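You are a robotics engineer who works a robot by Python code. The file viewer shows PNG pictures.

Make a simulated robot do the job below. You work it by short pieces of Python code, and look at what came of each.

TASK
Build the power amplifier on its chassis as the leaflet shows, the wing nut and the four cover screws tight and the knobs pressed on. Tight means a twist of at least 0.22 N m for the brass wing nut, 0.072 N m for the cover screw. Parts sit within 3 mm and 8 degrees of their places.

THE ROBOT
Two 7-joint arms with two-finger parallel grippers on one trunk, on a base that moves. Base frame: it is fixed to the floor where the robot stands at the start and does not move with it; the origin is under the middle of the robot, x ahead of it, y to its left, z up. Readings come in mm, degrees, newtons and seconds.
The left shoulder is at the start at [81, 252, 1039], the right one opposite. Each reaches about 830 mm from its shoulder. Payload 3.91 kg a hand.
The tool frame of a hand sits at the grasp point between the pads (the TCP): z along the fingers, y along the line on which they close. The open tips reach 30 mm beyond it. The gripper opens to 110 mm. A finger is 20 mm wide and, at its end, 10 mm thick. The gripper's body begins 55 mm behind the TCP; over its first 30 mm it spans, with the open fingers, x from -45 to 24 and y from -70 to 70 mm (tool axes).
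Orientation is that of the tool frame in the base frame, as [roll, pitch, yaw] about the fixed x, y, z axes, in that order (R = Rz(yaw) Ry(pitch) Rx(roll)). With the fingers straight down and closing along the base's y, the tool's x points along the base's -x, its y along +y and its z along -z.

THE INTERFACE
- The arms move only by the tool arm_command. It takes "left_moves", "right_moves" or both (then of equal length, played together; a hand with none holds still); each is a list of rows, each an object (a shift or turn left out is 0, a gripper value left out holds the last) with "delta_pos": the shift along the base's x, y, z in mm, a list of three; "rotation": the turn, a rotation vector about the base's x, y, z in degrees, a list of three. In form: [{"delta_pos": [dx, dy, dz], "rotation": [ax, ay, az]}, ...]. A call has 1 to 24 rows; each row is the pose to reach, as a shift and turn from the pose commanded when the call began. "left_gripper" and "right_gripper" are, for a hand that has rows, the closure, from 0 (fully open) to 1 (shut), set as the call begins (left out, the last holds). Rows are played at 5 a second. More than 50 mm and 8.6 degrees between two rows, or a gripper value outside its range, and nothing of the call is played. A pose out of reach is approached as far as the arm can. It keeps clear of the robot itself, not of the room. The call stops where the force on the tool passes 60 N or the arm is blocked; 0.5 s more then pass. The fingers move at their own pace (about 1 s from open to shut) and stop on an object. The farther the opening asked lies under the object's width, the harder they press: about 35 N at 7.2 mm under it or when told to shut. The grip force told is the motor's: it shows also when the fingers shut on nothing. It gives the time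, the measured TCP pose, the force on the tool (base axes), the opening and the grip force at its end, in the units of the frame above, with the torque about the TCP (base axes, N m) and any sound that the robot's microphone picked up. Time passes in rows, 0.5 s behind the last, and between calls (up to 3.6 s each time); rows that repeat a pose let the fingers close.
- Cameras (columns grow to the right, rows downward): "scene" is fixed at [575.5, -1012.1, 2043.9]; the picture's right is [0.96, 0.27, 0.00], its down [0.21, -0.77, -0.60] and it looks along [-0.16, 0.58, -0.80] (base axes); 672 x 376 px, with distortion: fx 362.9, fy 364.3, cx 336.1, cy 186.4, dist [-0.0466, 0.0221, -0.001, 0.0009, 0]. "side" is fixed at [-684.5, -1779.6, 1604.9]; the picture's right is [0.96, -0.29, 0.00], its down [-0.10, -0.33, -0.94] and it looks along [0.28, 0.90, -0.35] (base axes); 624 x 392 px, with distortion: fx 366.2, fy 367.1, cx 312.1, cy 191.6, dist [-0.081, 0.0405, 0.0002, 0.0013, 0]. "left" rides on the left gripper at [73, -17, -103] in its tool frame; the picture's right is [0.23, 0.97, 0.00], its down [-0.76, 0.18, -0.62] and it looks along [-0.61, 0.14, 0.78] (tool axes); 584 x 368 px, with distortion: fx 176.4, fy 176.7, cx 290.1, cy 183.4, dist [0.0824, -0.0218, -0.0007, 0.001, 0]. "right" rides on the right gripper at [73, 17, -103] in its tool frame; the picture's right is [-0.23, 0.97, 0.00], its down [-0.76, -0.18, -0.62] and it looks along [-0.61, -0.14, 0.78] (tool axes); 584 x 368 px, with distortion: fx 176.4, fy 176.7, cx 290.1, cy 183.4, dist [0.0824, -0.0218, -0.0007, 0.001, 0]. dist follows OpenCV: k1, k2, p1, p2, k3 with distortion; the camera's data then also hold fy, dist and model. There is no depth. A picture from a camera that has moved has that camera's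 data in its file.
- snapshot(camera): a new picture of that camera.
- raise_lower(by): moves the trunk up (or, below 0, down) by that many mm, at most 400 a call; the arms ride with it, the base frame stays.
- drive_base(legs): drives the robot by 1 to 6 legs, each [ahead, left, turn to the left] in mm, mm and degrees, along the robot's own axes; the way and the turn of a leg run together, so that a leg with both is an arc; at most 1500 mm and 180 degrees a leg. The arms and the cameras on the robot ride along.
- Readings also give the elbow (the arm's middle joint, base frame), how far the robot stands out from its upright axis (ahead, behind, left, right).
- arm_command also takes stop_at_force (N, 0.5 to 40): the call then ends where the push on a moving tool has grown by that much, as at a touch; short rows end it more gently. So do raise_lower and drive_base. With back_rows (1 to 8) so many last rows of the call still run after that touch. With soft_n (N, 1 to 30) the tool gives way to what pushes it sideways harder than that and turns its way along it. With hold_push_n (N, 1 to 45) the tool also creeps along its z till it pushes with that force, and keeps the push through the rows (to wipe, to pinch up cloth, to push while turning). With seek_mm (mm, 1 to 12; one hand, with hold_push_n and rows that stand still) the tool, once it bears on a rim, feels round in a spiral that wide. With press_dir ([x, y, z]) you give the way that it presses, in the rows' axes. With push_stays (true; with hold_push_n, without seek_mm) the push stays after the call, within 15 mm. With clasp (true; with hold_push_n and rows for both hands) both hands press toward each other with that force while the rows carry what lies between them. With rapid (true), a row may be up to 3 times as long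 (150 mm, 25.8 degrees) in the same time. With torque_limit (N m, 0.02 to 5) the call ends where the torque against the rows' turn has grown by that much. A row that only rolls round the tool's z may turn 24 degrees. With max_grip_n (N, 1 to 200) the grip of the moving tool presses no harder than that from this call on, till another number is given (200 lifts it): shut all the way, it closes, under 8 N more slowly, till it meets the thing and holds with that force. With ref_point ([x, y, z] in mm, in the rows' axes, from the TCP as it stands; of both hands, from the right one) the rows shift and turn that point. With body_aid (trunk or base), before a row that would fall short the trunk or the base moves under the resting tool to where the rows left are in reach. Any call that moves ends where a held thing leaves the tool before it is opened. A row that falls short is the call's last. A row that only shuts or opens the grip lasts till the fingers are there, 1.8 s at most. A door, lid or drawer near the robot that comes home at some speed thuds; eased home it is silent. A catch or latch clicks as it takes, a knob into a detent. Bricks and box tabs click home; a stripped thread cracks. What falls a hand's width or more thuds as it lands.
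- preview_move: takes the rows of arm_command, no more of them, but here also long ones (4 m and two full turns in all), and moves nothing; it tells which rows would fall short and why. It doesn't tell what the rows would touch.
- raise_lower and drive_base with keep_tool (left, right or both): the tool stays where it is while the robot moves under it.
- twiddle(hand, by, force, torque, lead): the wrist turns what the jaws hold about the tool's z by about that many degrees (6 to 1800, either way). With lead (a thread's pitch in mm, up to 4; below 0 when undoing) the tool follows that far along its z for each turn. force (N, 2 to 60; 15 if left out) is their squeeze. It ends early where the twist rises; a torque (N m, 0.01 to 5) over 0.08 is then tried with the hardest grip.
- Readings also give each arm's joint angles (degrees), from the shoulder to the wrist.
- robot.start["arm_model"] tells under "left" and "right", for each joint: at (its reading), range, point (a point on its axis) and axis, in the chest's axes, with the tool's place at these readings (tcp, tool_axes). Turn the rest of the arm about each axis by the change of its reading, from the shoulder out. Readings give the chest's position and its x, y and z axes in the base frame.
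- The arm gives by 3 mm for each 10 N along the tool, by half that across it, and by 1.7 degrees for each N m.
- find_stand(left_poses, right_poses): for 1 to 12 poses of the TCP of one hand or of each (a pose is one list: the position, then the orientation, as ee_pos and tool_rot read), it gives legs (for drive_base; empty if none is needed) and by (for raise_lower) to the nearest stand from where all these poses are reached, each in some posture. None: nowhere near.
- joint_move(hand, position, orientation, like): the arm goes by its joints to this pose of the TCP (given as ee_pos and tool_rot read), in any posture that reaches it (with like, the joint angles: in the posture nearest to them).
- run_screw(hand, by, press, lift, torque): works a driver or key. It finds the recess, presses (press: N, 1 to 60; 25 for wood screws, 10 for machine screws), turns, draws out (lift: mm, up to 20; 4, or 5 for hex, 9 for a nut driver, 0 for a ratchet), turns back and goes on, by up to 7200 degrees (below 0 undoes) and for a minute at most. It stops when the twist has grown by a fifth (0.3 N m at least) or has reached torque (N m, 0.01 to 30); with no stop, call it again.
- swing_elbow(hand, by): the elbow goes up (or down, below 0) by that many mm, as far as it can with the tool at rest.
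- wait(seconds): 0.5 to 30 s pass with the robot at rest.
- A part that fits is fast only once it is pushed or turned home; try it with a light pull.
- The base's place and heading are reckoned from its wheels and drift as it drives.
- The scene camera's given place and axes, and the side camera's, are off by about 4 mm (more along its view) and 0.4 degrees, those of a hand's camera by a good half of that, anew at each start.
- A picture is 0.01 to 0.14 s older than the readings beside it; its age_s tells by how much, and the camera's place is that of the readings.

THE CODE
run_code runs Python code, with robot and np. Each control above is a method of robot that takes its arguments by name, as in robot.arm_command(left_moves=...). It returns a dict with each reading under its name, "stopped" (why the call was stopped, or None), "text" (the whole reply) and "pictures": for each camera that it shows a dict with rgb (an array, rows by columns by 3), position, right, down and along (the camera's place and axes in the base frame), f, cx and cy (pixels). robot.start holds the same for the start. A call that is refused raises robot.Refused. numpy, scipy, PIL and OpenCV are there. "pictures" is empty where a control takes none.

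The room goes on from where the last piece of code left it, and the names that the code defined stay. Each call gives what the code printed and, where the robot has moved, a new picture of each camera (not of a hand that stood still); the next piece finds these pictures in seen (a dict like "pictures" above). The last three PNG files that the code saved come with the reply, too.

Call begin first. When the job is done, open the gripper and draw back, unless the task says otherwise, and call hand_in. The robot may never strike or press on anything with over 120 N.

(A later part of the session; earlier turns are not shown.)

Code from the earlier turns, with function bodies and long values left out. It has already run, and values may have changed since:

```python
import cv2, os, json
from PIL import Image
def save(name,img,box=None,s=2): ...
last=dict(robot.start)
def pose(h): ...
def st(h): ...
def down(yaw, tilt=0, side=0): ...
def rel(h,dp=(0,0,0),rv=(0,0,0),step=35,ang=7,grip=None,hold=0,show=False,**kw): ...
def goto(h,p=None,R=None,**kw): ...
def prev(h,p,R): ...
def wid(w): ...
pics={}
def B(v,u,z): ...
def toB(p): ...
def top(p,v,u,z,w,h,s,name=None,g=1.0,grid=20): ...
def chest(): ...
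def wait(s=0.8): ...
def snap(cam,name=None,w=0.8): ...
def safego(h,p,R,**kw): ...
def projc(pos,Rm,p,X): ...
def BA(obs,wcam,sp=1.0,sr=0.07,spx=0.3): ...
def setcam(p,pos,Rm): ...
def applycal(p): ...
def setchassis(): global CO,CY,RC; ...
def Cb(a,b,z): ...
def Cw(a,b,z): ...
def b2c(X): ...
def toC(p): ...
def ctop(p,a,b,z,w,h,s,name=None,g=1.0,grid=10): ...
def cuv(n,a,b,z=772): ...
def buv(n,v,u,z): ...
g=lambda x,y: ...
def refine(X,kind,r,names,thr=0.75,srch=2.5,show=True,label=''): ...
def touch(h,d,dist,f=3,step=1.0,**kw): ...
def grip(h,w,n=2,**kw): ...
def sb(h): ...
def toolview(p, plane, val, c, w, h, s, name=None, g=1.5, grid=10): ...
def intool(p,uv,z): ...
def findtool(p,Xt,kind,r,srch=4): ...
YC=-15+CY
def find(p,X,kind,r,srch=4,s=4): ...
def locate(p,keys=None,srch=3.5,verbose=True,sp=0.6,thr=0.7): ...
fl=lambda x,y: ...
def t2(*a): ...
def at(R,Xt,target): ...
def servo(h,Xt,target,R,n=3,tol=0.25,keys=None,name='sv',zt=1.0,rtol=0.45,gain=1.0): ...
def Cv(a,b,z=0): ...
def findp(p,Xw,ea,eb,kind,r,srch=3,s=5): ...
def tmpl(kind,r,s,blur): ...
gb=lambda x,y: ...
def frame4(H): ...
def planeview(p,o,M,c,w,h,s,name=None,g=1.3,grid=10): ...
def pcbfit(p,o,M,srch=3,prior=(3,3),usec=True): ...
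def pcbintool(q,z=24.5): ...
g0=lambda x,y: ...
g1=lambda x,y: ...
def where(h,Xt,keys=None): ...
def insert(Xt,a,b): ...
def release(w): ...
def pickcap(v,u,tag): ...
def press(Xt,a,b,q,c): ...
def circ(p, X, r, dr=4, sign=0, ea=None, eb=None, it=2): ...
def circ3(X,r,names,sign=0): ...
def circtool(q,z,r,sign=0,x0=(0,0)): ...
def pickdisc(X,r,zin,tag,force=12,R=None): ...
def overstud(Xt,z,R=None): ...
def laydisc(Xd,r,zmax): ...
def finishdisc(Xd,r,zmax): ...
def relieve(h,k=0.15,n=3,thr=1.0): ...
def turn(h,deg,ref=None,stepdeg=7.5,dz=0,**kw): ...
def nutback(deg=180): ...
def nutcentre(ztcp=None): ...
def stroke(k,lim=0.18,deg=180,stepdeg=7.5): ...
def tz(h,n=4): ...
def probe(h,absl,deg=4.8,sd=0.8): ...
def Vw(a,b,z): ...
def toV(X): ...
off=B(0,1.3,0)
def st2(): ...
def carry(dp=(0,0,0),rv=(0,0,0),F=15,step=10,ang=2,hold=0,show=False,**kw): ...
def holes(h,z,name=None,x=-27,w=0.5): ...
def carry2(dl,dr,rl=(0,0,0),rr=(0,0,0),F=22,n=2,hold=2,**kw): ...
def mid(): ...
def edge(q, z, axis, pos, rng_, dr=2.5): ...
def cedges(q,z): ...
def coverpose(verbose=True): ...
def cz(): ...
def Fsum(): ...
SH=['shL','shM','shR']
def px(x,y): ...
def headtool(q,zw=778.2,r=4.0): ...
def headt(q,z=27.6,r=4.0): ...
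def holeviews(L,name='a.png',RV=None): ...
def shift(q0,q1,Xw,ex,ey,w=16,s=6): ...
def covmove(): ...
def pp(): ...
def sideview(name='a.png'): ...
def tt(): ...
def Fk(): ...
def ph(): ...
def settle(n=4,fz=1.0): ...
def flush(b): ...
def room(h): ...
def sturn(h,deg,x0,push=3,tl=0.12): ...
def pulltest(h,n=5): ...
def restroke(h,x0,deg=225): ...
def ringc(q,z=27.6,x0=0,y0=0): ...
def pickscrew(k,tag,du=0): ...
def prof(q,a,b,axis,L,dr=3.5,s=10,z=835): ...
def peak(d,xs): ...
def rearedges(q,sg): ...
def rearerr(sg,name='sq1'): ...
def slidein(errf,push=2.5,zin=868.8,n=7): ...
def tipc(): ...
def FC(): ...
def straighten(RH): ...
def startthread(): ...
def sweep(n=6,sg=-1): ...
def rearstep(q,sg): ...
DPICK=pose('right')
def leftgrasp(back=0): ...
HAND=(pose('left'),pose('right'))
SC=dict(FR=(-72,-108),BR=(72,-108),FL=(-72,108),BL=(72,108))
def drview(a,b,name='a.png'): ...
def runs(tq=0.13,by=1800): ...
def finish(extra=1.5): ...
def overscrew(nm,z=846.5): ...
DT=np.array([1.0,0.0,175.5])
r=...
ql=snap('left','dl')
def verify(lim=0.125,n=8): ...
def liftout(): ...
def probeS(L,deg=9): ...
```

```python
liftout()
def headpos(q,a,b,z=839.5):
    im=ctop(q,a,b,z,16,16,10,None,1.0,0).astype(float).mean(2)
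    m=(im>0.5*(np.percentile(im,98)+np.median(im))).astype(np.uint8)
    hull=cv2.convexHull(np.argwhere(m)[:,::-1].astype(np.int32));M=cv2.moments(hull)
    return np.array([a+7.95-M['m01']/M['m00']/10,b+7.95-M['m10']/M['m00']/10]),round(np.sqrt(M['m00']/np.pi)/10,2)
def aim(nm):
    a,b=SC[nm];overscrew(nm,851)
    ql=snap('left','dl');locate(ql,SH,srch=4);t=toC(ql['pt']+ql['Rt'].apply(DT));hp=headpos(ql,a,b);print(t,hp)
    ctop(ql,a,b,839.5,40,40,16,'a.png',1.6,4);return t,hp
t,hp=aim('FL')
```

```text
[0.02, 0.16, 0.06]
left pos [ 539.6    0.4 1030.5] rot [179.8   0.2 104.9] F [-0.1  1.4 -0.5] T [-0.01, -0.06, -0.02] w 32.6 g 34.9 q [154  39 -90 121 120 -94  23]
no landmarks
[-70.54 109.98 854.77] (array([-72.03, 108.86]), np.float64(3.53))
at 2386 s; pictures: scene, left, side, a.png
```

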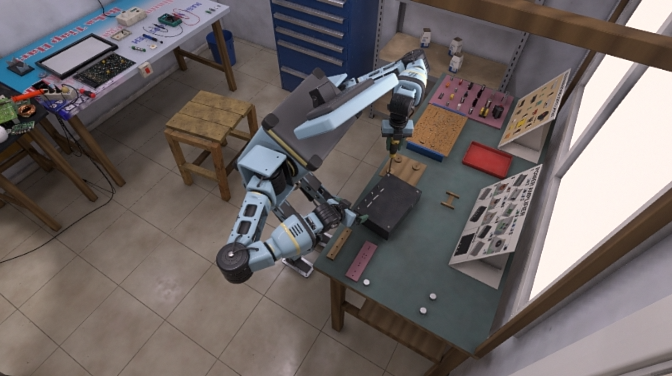

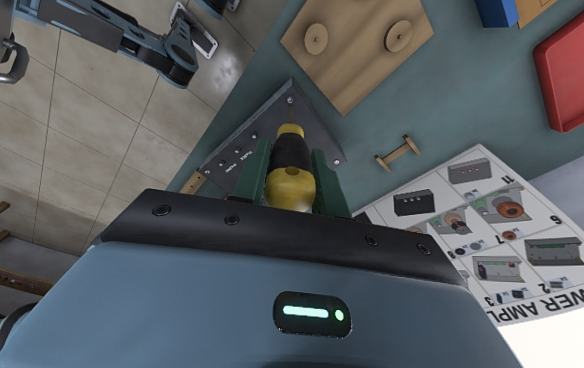

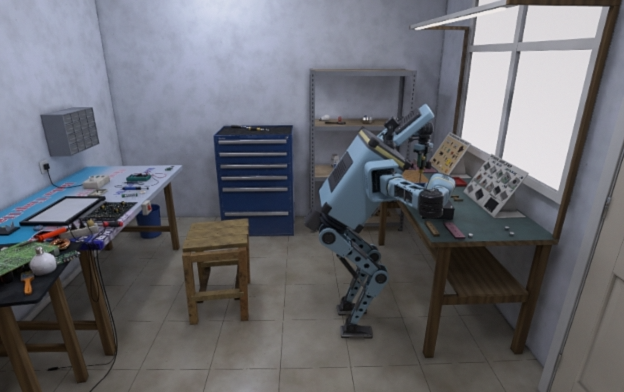

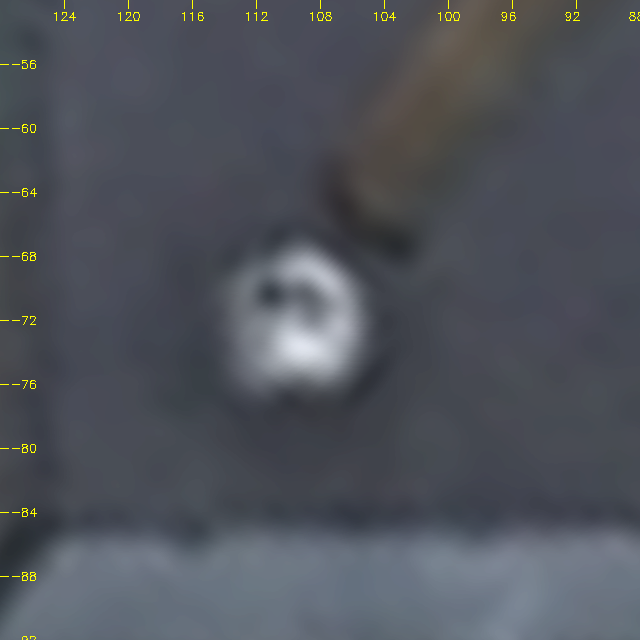

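```python
rel('left',Cv(-1.4,-0.5,-8.5),step=3)
def drive(tq=0.14):
    for i in range(3):
        r=runs(tq)
        if r['stopped']: break
        rel('left',[0,0,4])
    return r
r=drive()
ql=snap('left','dl');print(toC(ql['pt']+ql['Rt'].apply(DT)))
a=ctop(ql,-72,108,838,40,40,16,None,1.6,4);c=toolview(ql,'x',0,(0,80),60,213.4,3,None,1.8,10)
Image.fromarray(np.hstack([a,c])).save('a.png');st('left')
if r['stopped']=='the twist has grown':
    rel('left',[0,0,0],hold=6,hold_push_n=10);print(room('left'))
    if room('left')[0]>35:
        for L in (0.12,0.15):
            if not probeS(L,12): break
```

```text
clock 2444.2 z 1016.5 F [-0.3, -0.6, -0.7] T [-0.02, 0.02, 0.05] stopped None ['turned: 928.0'] []
STOPPED: the twist has grown
clock 2470.5 z 1010.0 F [0.7, 0.6, 0.5] T [0.03, 0.01, 0.04] stopped the twist has grown ['turned: 57.0', 'stopped: the twist has grown'] []
[-71.   110.12 834.69]
left pos [ 538.7    1.7 1010. ] rot [179.9  -0.1  16.7] F [ 1.  -0.2 -0.1] T [0.02, -0.02, -0.01] w 32.6 g 35.5 q [ 126   34  -60  123  110 -115  -54]
[110.0, -240.0]
STOPPED: stopped in row 7 (left hand): the torque grew by the amount asked; the commanded pose is now the measured one
L 0.12 t0 -0.018 stopped True turned 2.8 T 0.02 z 1010.6 room [110.0, -240.0]
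STOPPED: stopped in row 12 (left hand): the torque grew by the amount asked; the commanded pose is now the measured one
L 0.15 t0 0.002 stopped True turned 6.5 T 0.0 z 1010.4 room [110.0, -250.0]
at 2485 s; pictures: scene, left, side, a.png
```

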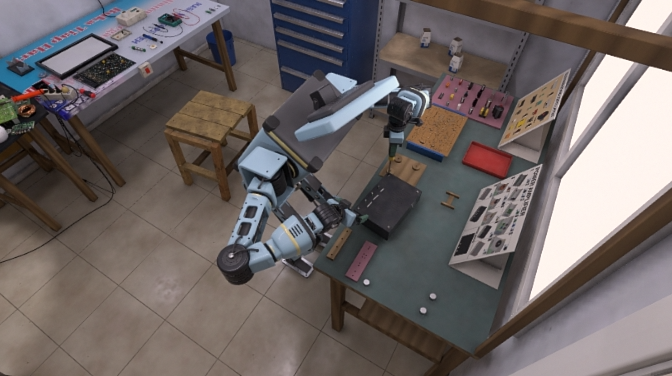

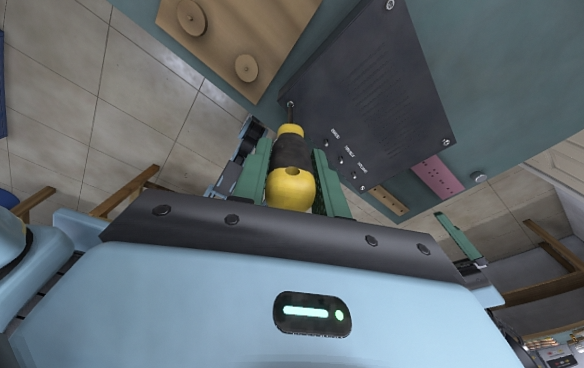

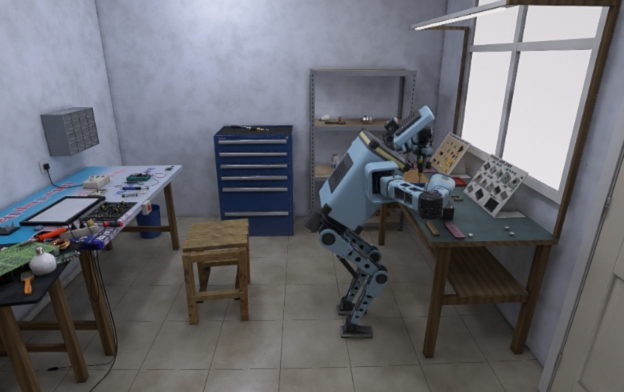

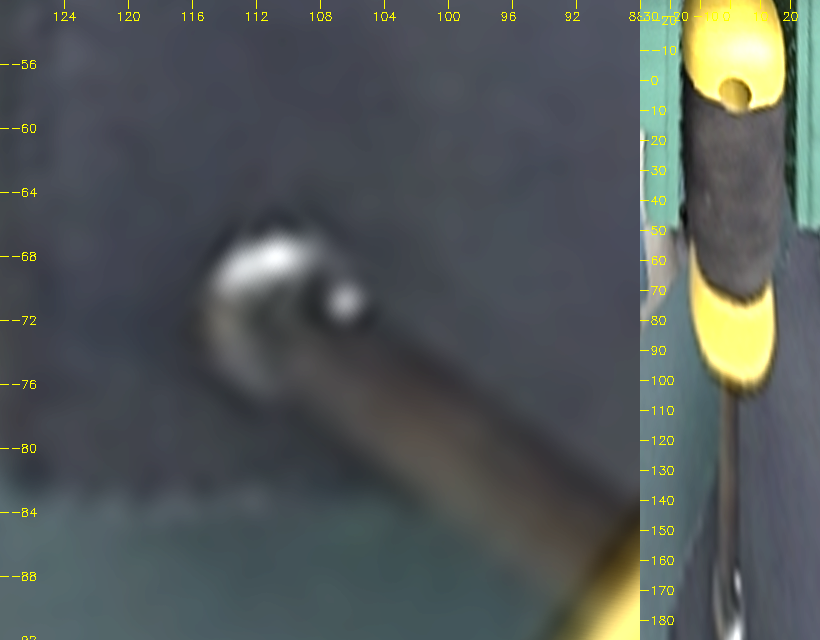

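```python
liftout()
goto('right',B(570,-330,990),down(50,10),step=25);st('right')
t,hp=aim('BR')
```

```text
[0.08, -0.04, -0.04]
right pos [ 464.1 -466.3  988.8] rot [ 179.8   10.1 -130.2] F [ 0.2 -0.1  0.3] T [0.02, 0.02, 0.0] w 107.6 g 0.1 q [144  73 -86 119 109 -97 -16]
left pos [ 587.6 -254.8 1030.7] rot [-179.7   -0.2  105.3] F [ 0.  -0.8 -0.5] T [-0.02, -0.01, 0.0] w 32.1 g 35.1 q [150  -7 -94  65 117 -95  12]
no landmarks
[  72.33 -105.68  855.73] (array([  73.05, -104.73]), np.float64(4.05))
at 2497 s; pictures: scene, right, left, side, a.png
```

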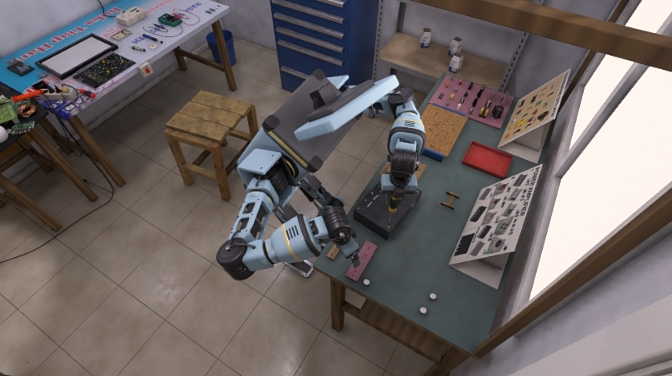

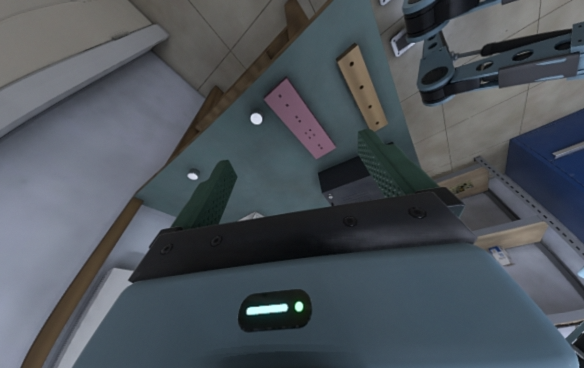

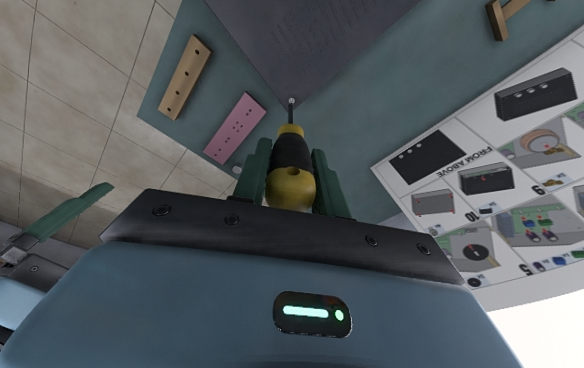

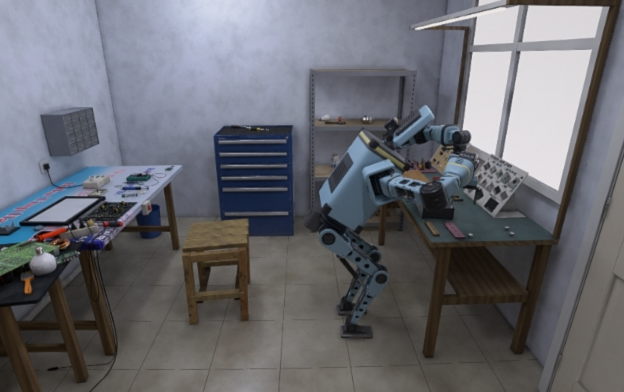

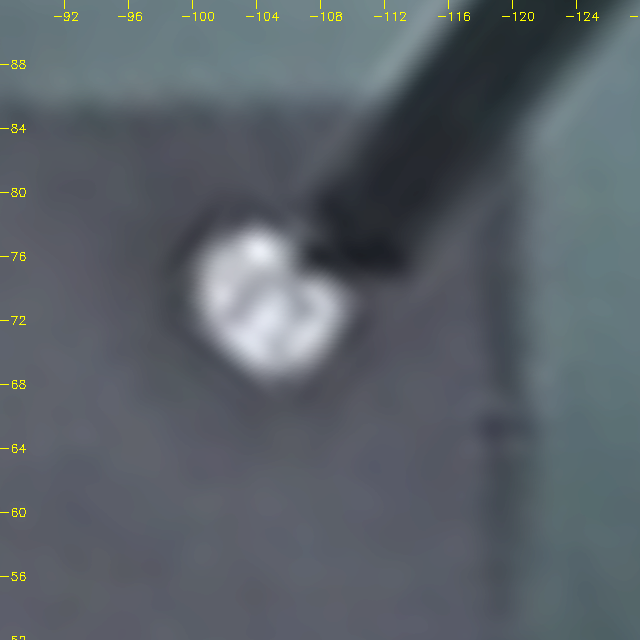

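```python
rel('left',Cv(0.7,0.9,-9.5),step=3)
r=drive()
ql=snap('left','dl');print(toC(ql['pt']+ql['Rt'].apply(DT)))
a=ctop(ql,72,-108,838,40,40,16,None,1.6,4);c=toolview(ql,'x',0,(0,80),60,213.4,3,None,1.8,10)
Image.fromarray(np.hstack([a,c])).save('a.png');st('left')
if r['stopped']=='the twist has grown':
    rel('left',[0,0,0],hold=6,hold_push_n=10);print(room('left'))
    if room('left')[0]>35:
        for L in (0.12,0.15):
            if not probeS(L,12): break
```

```text
clock 2558.9 z 1016.1 F [-0.2, -0.5, -0.5] T [0.0, 0.01, 0.02] stopped None ['turned: 820.0'] []
STOPPED: the twist has grown
clock 2603.2 z 1010.0 F [0.2, 0.4, -0.2] T [0.05, -0.05, 0.0] stopped the twist has grown ['turned: 5.0', 'stopped: the twist has grown'] []
[  73.26 -104.72  834.47]
left pos [ 587.  -252.5 1009.9] rot [179.8   0.3  36.4] F [0.3 0.2 0.4] T [0.02, 0.01, -0.01] w 32.2 g 34.9 q [ 139   -6  -80   69  101 -103  -52]
[120.0, -230.0]
STOPPED: stopped in row 13 (left hand): the torque grew by the amount asked; the commanded pose is now the measured one
L 0.12 t0 -0.022 stopped True turned 6.6 T 0.03 z 1009.9 room [110.0, -240.0]
STOPPED: stopped in row 9 (left hand): the torque grew by the amount asked; the commanded pose is now the measured one
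L 0.15 t0 -0.008 stopped True turned 4.4 T 0.01 z 1010.5 room [110.0, -240.0]
at 2619 s; pictures: scene, left, side, a.png
```

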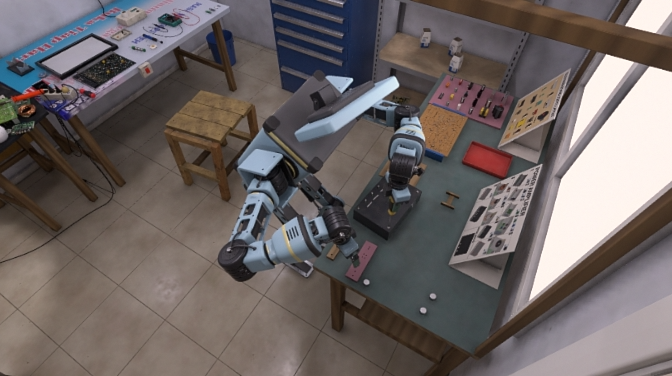

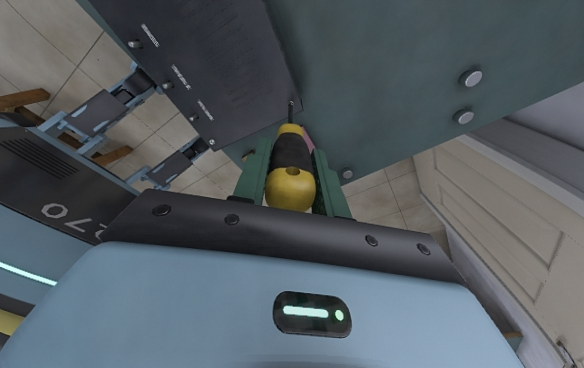

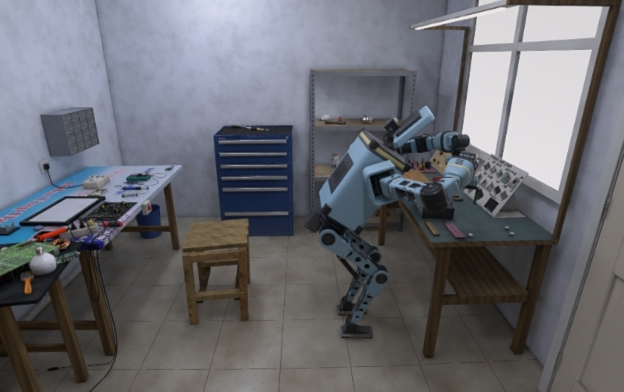

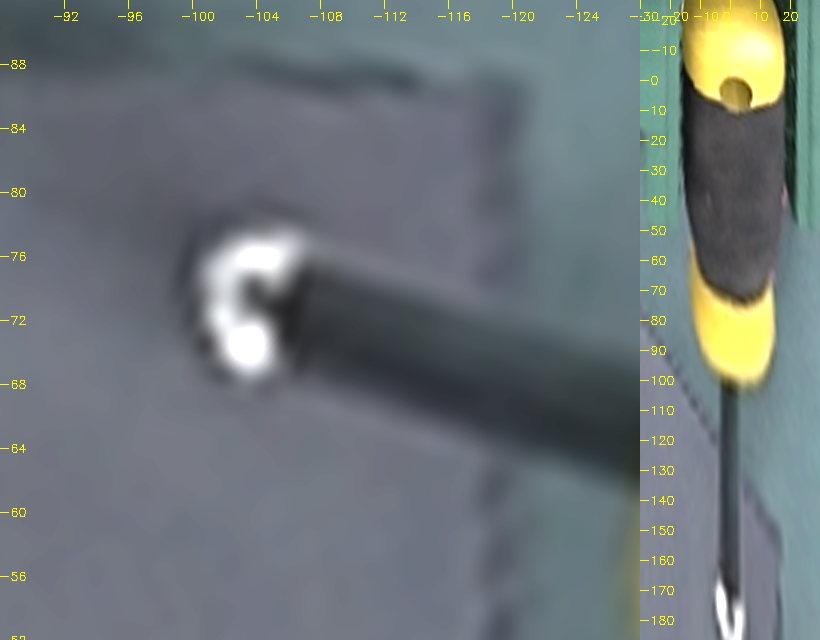

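```python
liftout()
a_,b_=SC['FR'];overscrew('FR',851)
ql=snap('left','dl');locate(ql,SH,srch=4);t=toC(ql['pt']+ql['Rt'].apply(DT));hp=headpos(ql,a_,b_,837.5);print(t,hp)
ctop(ql,a_,b_,837.5,40,40,16,'a.png',1.6,4)
```

```text
[0.0, -0.03, -0.02]
left pos [ 453.  -198.2 1028.8] rot [-179.8    0.   105.1] F [ 0.1  1.5 -0.5] T [0.02, 0.0, 0.02] w 32.2 g 35.0 q [151   1 -82  99 118 -93  40]
located ['shL', 'shM', 'shR'] [-1.26 -1.96  0.23] res px 0.24
[ -73.59 -109.9   854.25] (array([ -71.65, -108.25]), np.float64(4.0))
at 2627 s; pictures: scene, left, side, a.png
```

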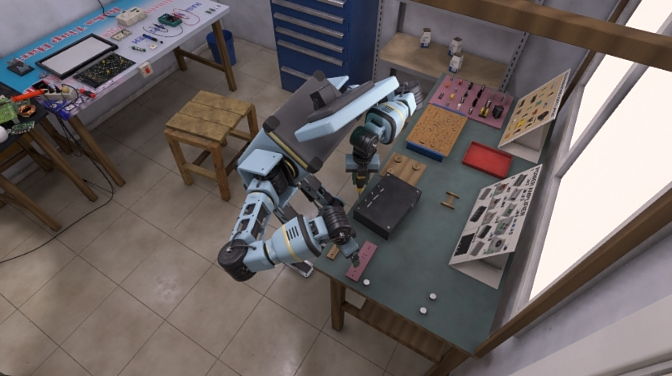

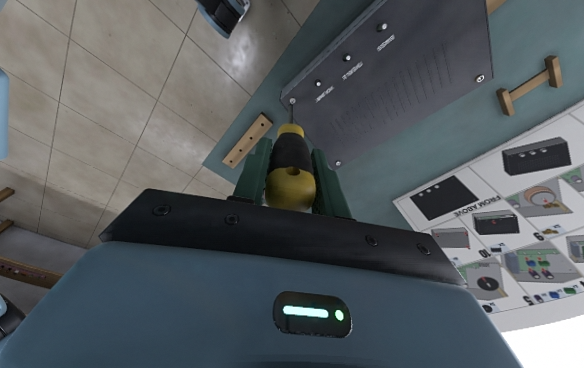

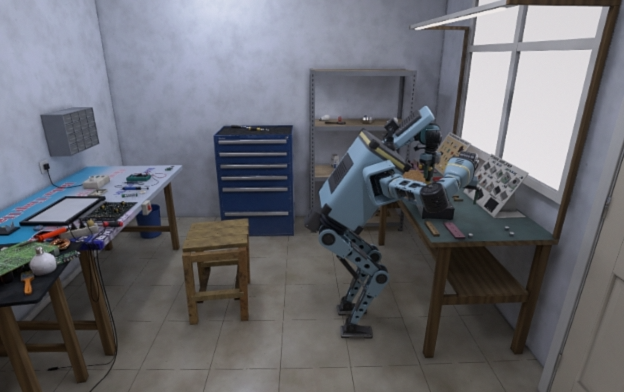

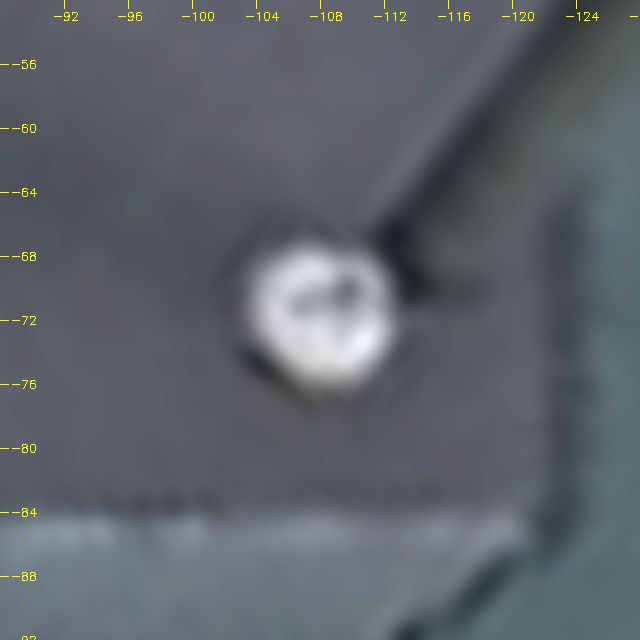

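```python
rel('left',Cv(1.9,1.6,-10),step=3)
r=runs(0.14,by=200)
st('left')
if r['stopped']=='the twist has grown':
    rel('left',[0,0,0],hold=6,hold_push_n=10);print(room('left'),last['left_ee_pos'])
    if room('left')[0]>35:
        for L in (0.12,0.15):
            if not probeS(L,12): break
```

```text
STOPPED: the twist has grown
clock 2646.8 z 1011.0 F [0.5, -0.6, 0.2] T [0.02, 0.0, -0.02] stopped the twist has grown ['turned: 4.0', 'stopped: the twist has grown'] []
left pos [ 453.6 -196.8 1011. ] rot [179.8   0.   57.3] F [ 0.5 -0.6  0.2] T [0.02, 0.0, -0.02] w 32.2 g 35.1 q [141   0 -76 101 110 -99  -3]
[170.0, -180.0] [453.2, -196.6, 1011.0]
STOPPED: stopped in row 14 (left hand): the torque grew by the amount asked; the commanded pose is now the measured one
L 0.12 t0 -0.008 stopped True turned 7.1 T 0.01 z 1010.4 room [160.0, -180.0]
STOPPED: stopped in row 8 (left hand): the torque grew by the amount asked; the commanded pose is now the measured one
L 0.15 t0 -0.02 stopped True turned 3.4 T 0.1 z 1010.0 room [160.0, -180.0]
at 2660 s; pictures: scene, left, side
```

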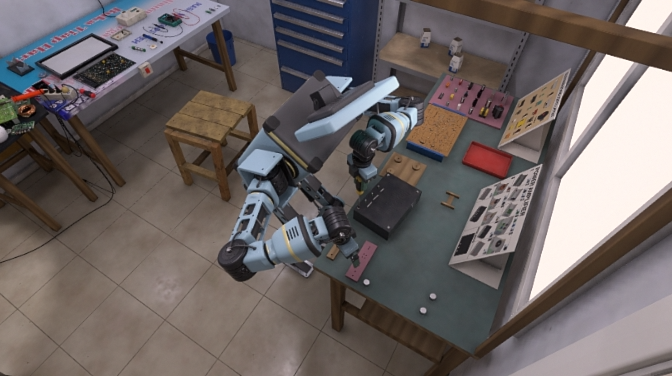

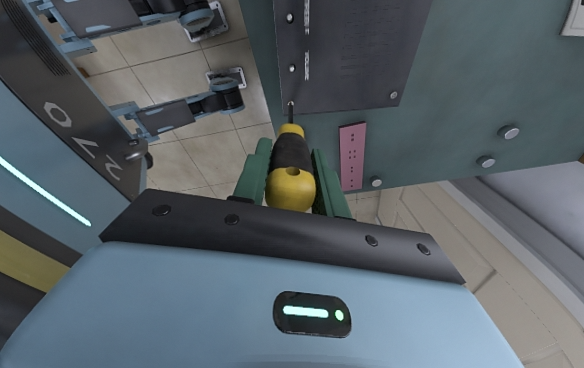

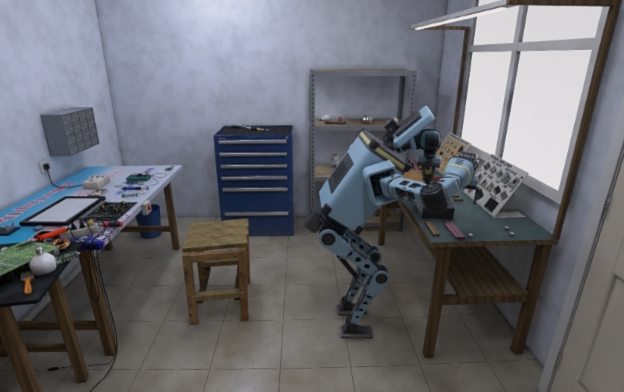

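```python
liftout()
goto('left',B(560,40,1080),down(-105),step=25)
goto('left',B(620,120,1090),down(-105,45),step=25)
goto('left',HAND[0][0],HAND[0][1],step=20);st('left')
pL,RL_=pose('left');Rrel=HAND[0][1].inv()*HAND[1][1];prel=HAND[0][1].inv().apply(HAND[1][0]-HAND[0][0])
pR=pL+RL_.apply(prel);RR_=RL_*Rrel
goto('right',B(610,-330,1090),down(70),grip=wid(60),step=25)
if safego('right',pR+[0,0,75],RR_,step=25):
    goto('right',pR,RR_,step=6,stop_at_force=5);st('right')
    q=snap('right','dr7');a=toolview(q,'z',19.3,(0,30),80,180,5,None,1.5,10);b=toolview(pics['dr6'],'z',19.3,(0,30),80,180,5,None,1.5,10)
    Image.fromarray(np.hstack([a,b])).save('a.png')
```

```text
[0.06, -0.03, -0.02]
left pos [ 595.3 -174.9  991.9] rot [  -4.7   89.9 -109.4] F [ 0.1 -0.1 -0.6] T [0.05, -0.02, 0.03] w 32.2 g 34.9 q [ 89  34 -53 112 118 -34 -46]
right pos [ 578.7 -228.9 1012.5] rot [-179.9   -0.4 -105.1] F [ 0.1 -0.4 -0.3] T [-0.04, -0.03, -0.02] w 59.9 g 0.1 q [146  24 -89  98 112 -97 -14]
at 2678 s; pictures: scene, right, left, side, a.png
```

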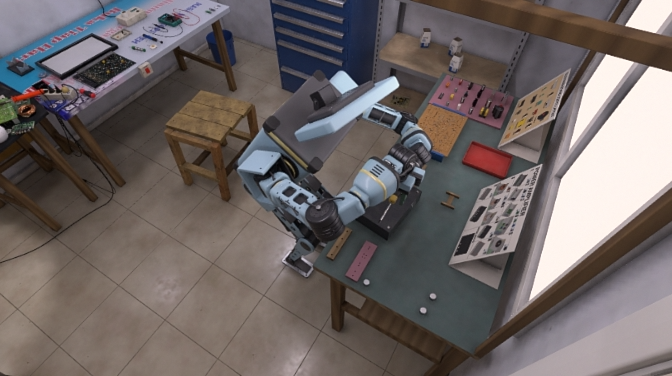

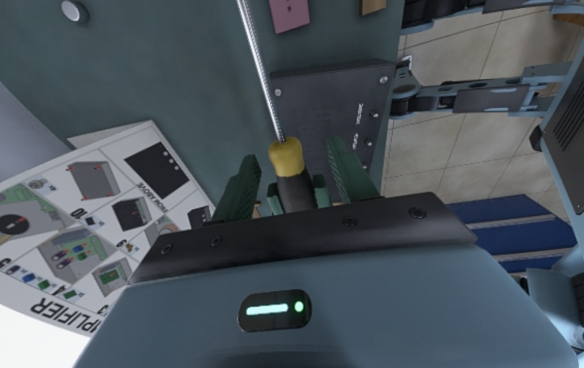

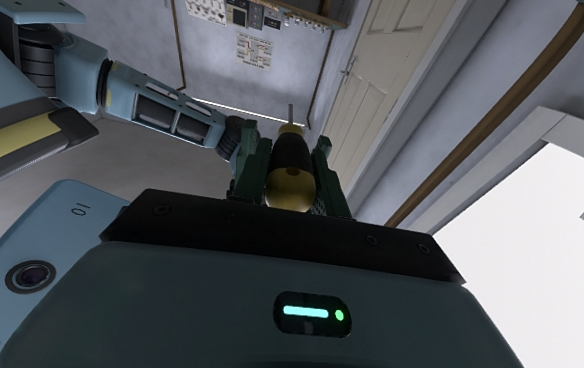

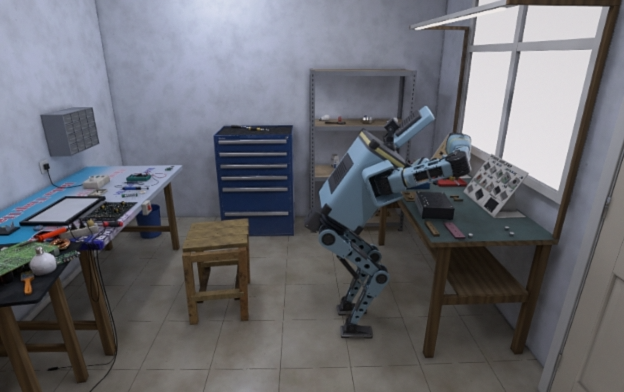

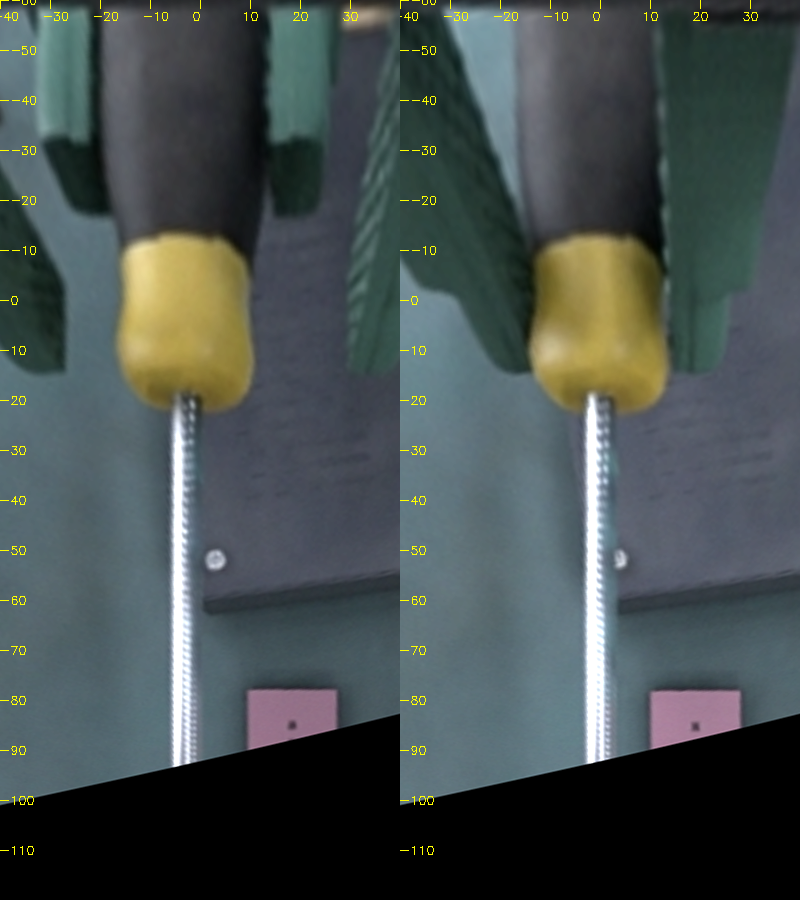

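```python
rel('right',pose('right')[1].apply([0,-2.8,0.6]))
grip('right',0,6,max_grip_n=200);wait(0.6);print(last['right_width'],last['right_gripper_force'],last['right_mean force'])
assert 25<last['right_width']<29
grip('left',62,4)
rel('left',pose('left')[1].apply([0,0,-110]),step=10)
goto('left',B(650,300,1020),down(-105,45),step=30);goto('left',B(650,380,1000),down(-30,10),step=30)
wait(0.6);print(last['right_width'],last['right_mean force'])
goto('right',B(700,-220,950),down(120),step=25)
goto('right',DPICK[0]+[0,0,60],DPICK[1],step=20)
goto('right',DPICK[0]+[0,0,5],DPICK[1],step=8,stop_at_force=5)
r=touch('right',[0,0,-1],9,3.0,0.5);wait(0.6);st('right');print(pose('right')[0]-DPICK[0],last['right_mean force'])
grip('right',30,3);grip('right',50,3)
rel('right',[0,0,70],step=10)
goto('right',B(745,-215,880),down(120),grip=wid(100));goto('right',B(745,-215,880),down(75))
q=snap('right','dr8')
a=top(q,742,-260,776.5,120,280,4,None,1.5,20);b=top(pics['dr1'],742,-260,776.5,120,280,4,None,1.5,20)
Image.fromarray(np.hstack([a,b])).save('a.png')
```

```text
25.9 35.0 [1.05, -0.19, 0.1]
25.9 [0.23, -0.16, -0.13]
STOPPED: stopped in row 14 (right hand): the force on the tool changed by as much as was asked; the commanded pose now lies on the row's line, as far along as the tool got
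right pos [ 641.2 -437.   792.3] rot [-180.     3.1  -18.9] F [-0.5  0.1 -0.2] T [-0.01, 0.01, 0.0] w 26.0 g 34.8 q [ 120   40  -94   82   90  -86 -134]
[1.7 0.2 0. ] [0.02, 0.0, -0.11]
at 2708 s; pictures: scene, right, left, side, a.png
```

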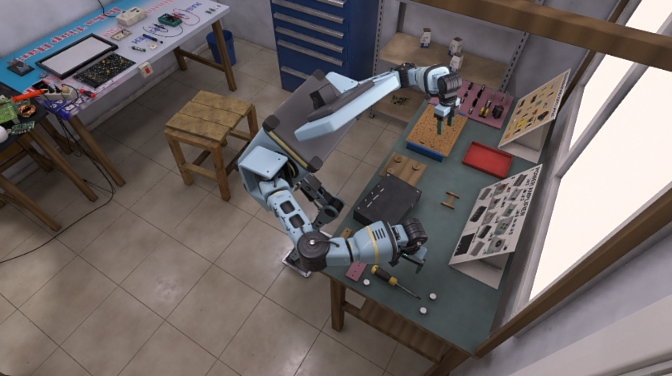

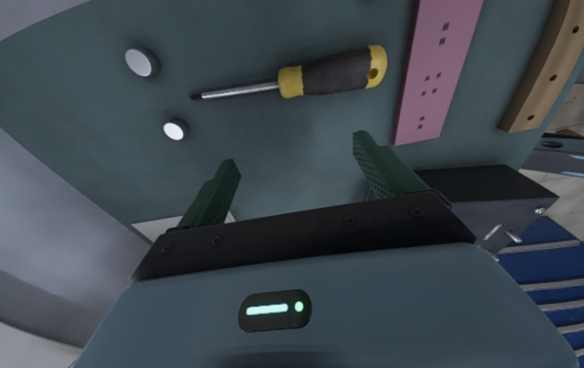

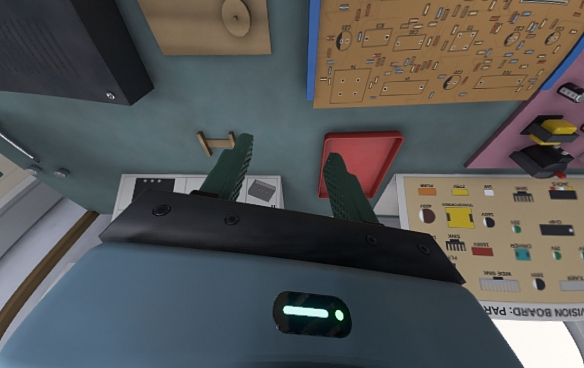

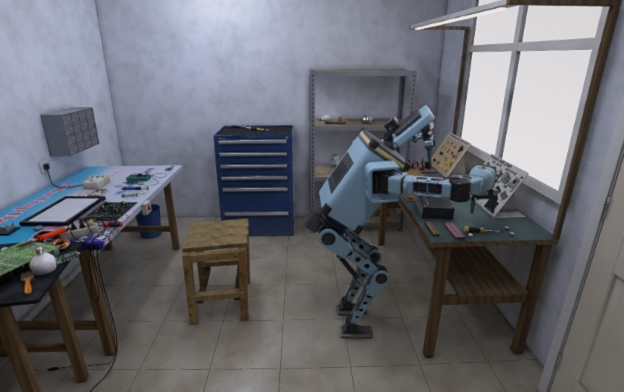

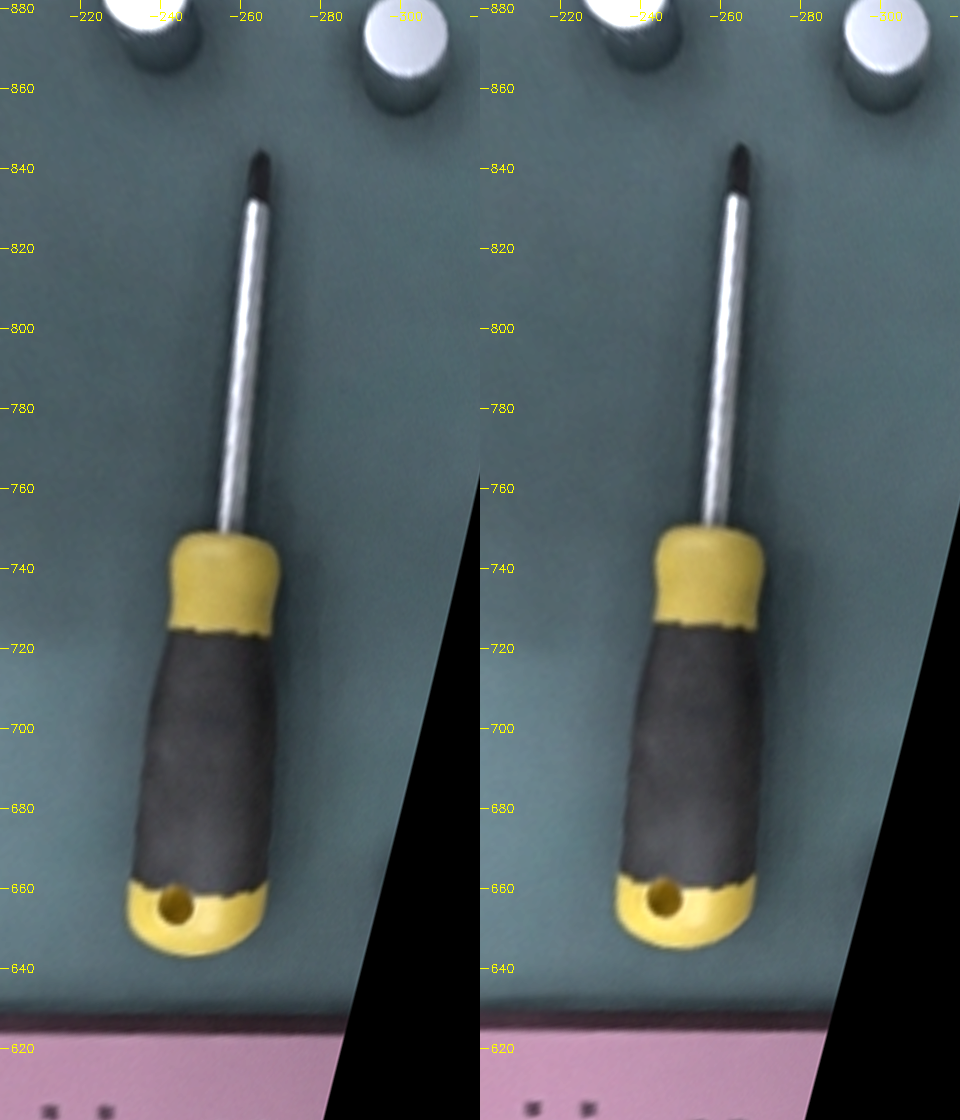

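```python
RK1=down(-15)
goto('right',B(640,-302,870),down(30),grip=wid(34))
goto('right',B(640,-302,825),RK1,step=15)
q=snap('right','kb1');z=q['pt'][2]-776;c=circtool(q,z,10.8,0);print(c);st('right')
a=toolview(q,'z',z,(0,0),60,60,10,None,1.0,10)
b=toolview(q,'z',z,(0,0),60,60,10,None,0.55,10)
Image.fromarray(np.hstack([a,b])).save('a.png')
save('b.png',pics['cv_l1']['rgb'],(400,20,570,170),6)
save('c.png',pics['hl4']['rgb'],(420,150,584,300),6)
```

```text
(array([-0.39, -1.46, 49.32]), np.float64(8.03), 33)
right pos [ 541.1 -456.1  824.8] rot [-179.7   -0.5  165.3] F [ 0.3 -0.2  0.2] T [0.0, -0.01, -0.01] w 34.0 g 0.0 q [126  58 -96 109  90 -86  50]
at 2713 s; pictures: scene, right, side, a.png, b.png, c.png
```

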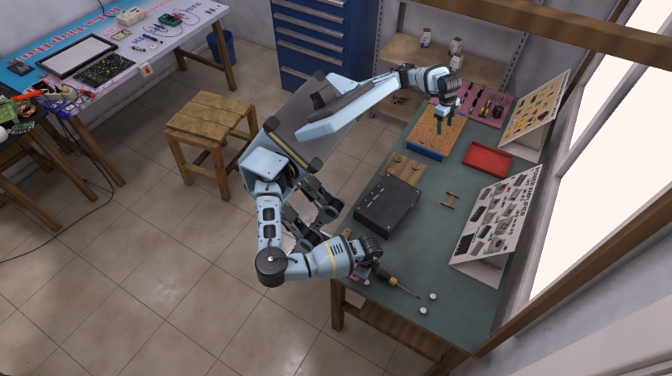

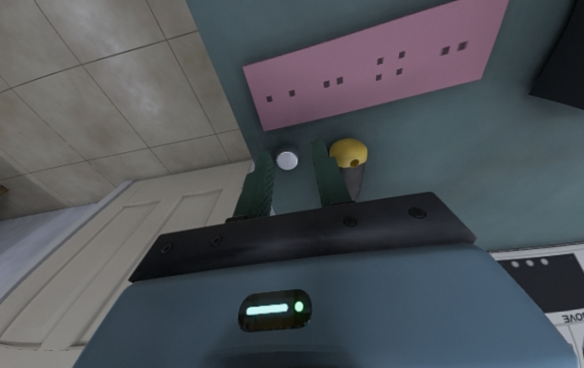

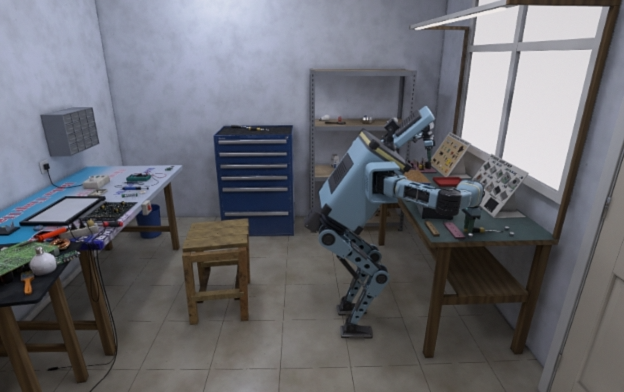

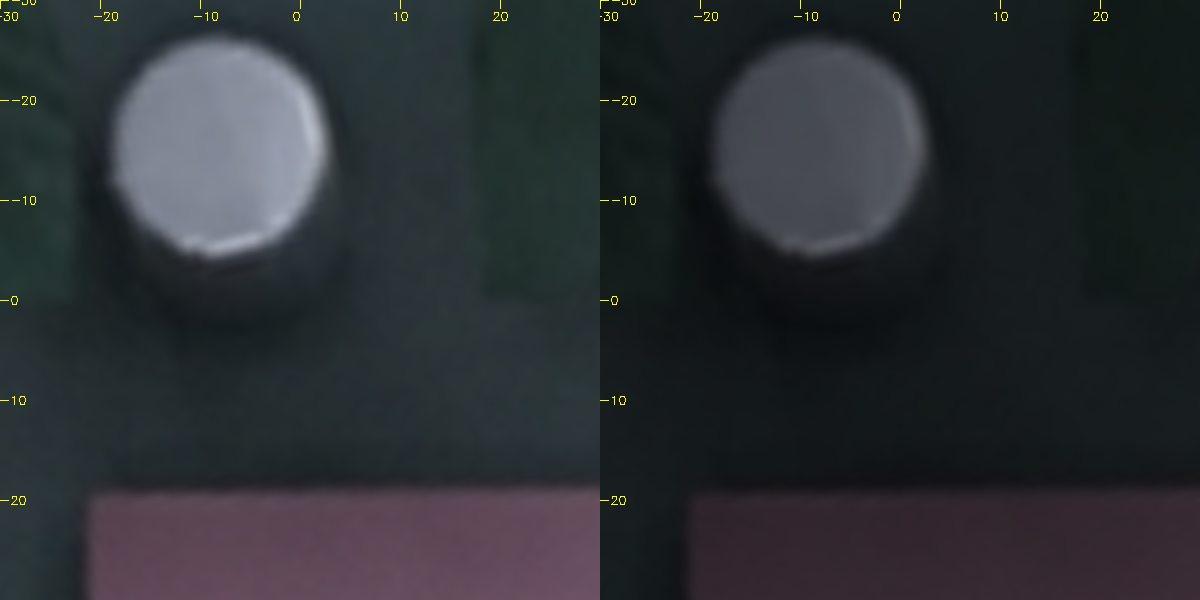

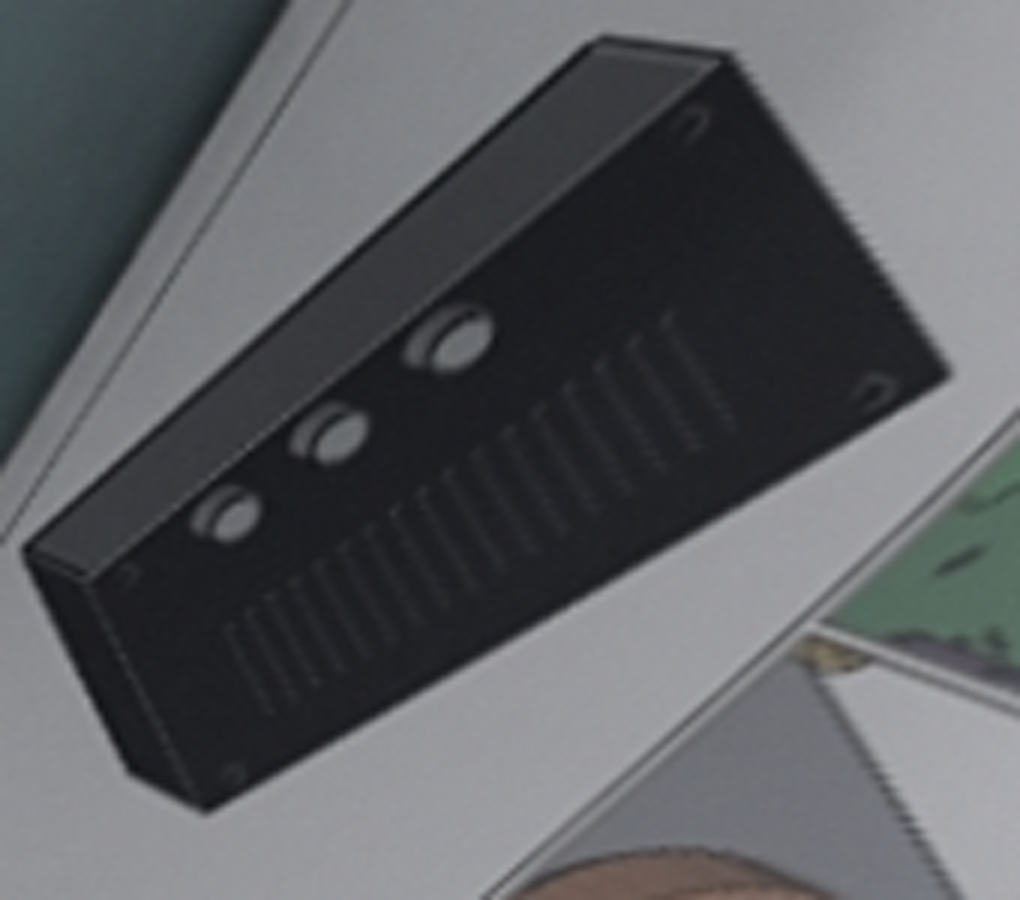

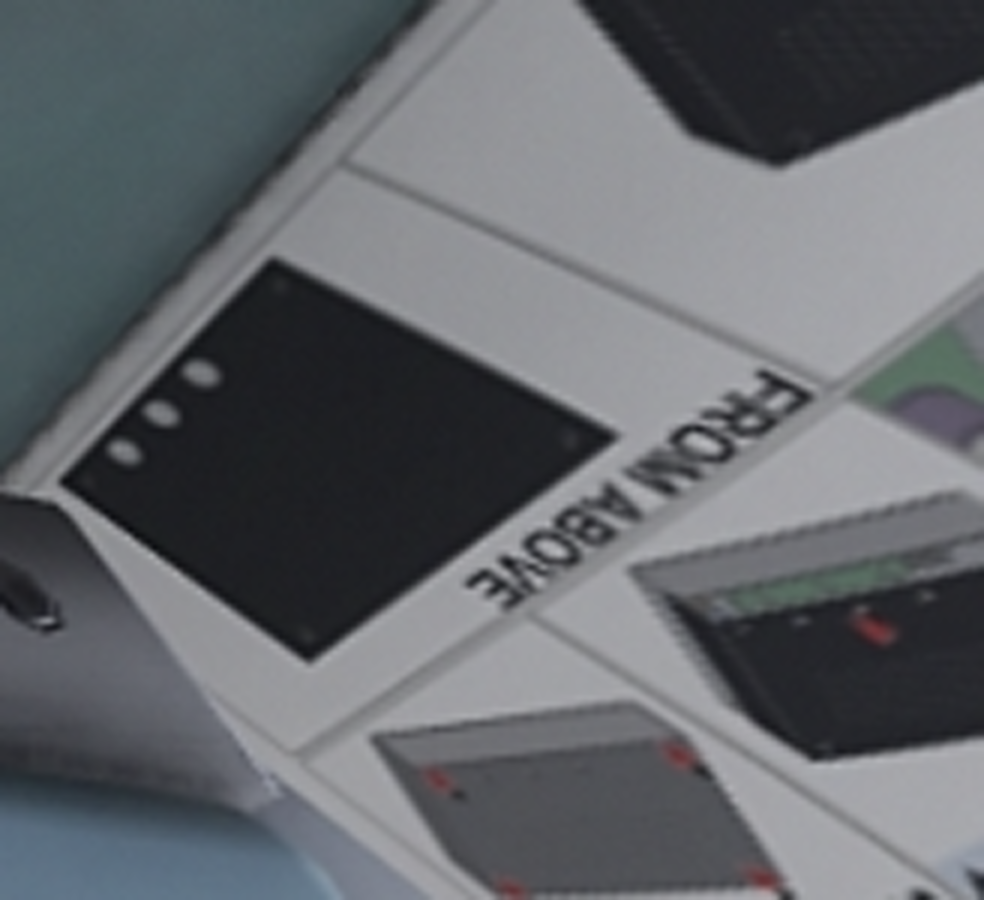

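```python
def knobtool(q,z,x0=0,y0=0):
    im=toolview(q,'z',z,(y0,x0),60,60,5,None,1.0,0).astype(float);g=im[...,2]-0.5*np.abs(im[...,1]-im[...,0])
    k=np.zeros((141,141),np.float32);cv2.circle(k,(70,70),68,-1,-1);cv2.circle(k,(70,70),54,1,-1)
    k[k<0]=-(k>0).sum()/(k<0).sum()
    c=cv2.filter2D(g.astype(np.float32),-1,k,borderType=cv2.BORDER_REPLICATE);iy,ix=np.unravel_index(c.argmax(),c.shape)
    x,y=iy/5-30+x0,ix/5-30+y0
    f=circ(q,q['pt']+q['Rt'].apply([x,y,z]),10.8,1.8,-1,q['Rt'].apply([1,0,0]),q['Rt'].apply([0,1,0]),it=3)
    return q['Rt'].inv().apply(f[0]-q['pt']),round(f[1],2),f[2]
def pickknob(R,tag):
    for i in range(3):
        q=snap('right',tag+'a');z=q['pt'][2]-776;c=knobtool(q,z);print('seen',c,toB(q['pt']+q['Rt'].apply(c[0])))
        if np.hypot(*c[0][:2])<1.0: break
        rel('right',q['Rt'].apply([c[0][0],c[0][1],0]),step=8)
    rel('right',[0,0,795-pose('right')[0][2]],step=5,stop_at_force=5)
    q=snap('right',tag+'b');z=q['pt'][2]-776;c=knobtool(q,z);print('low',c)
    if np.hypot(*c[0][:2])>1.0: rel('right',q['Rt'].apply([c[0][0],c[0][1],0])*0.8)
    grip('right',0,5,max_grip_n=200);z=pose('right')[0][2]-776;print('grip',last['right_width'],last['right_gripper_force'],z)
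    rel('right',[0,0,25],step=5)
    q=snap('right',tag+'c');c=knobtool(q,z);print('held',c)
    toolview(q,'z',z,(0,0),50,50,12,'a.png',1.3,10)
    rel('right',[0,0,90],step=20)
    return np.array([c[0][0],0.05,z+16])
KB=pickknob(RK1,'k1');print(KB)
SHC=dict(shL=(-67.9,24.85),shM=(-67.9,-20.28),shR=(-67.9,-65.37))
RKn=down(YC+180)
goto('right',at(down(90),KB,Cw(-60,-60,880)),down(90),step=25)
print(prev('right',at(RKn,KB,Cw(-67.9,24.85,840)),RKn)[:200])
goto('right',at(RKn,KB,Cw(-67.9,24.85,875))+off,RKn,step=25)
q=snap('right','k1d');locate(q,SH,srch=4);print(toC(q['pt']+q['Rt'].apply(KB)));st('right')
```

```text
seen (array([-15.32,  -8.01,  49.42]), np.float64(10.61), 120) [ 655.42 -309.    775.91]
seen (array([ 0.72,  0.22, 48.3 ]), np.float64(10.54), 120) [ 653.58 -308.8   776.01]
low (array([ 0.46, -0.12, 20.27]), np.float64(10.57), 117)
grip 20.7 35.7 20.100000000000023
held (array([ 0.47,  0.3 , 20.1 ]), np.float64(10.52), 112)
[ 0.47  0.05 36.1 ]
every row is in reach
located ['shL', 'shM', 'shR'] [-0.44 -1.24  0.13] res px 0.25
[-69.04  23.56 874.57]
right pos [508.2 -77.4 910.9] rot [179.6   0.1 -23.3] F [ 0.5 -0.3 -0.5] T [-0.03, -0.01, 0.0] w 20.7 g 35.3 q [128   4 -83 107  96 -96 -68]
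at 2730 s; pictures: scene, right, side, a.png
```

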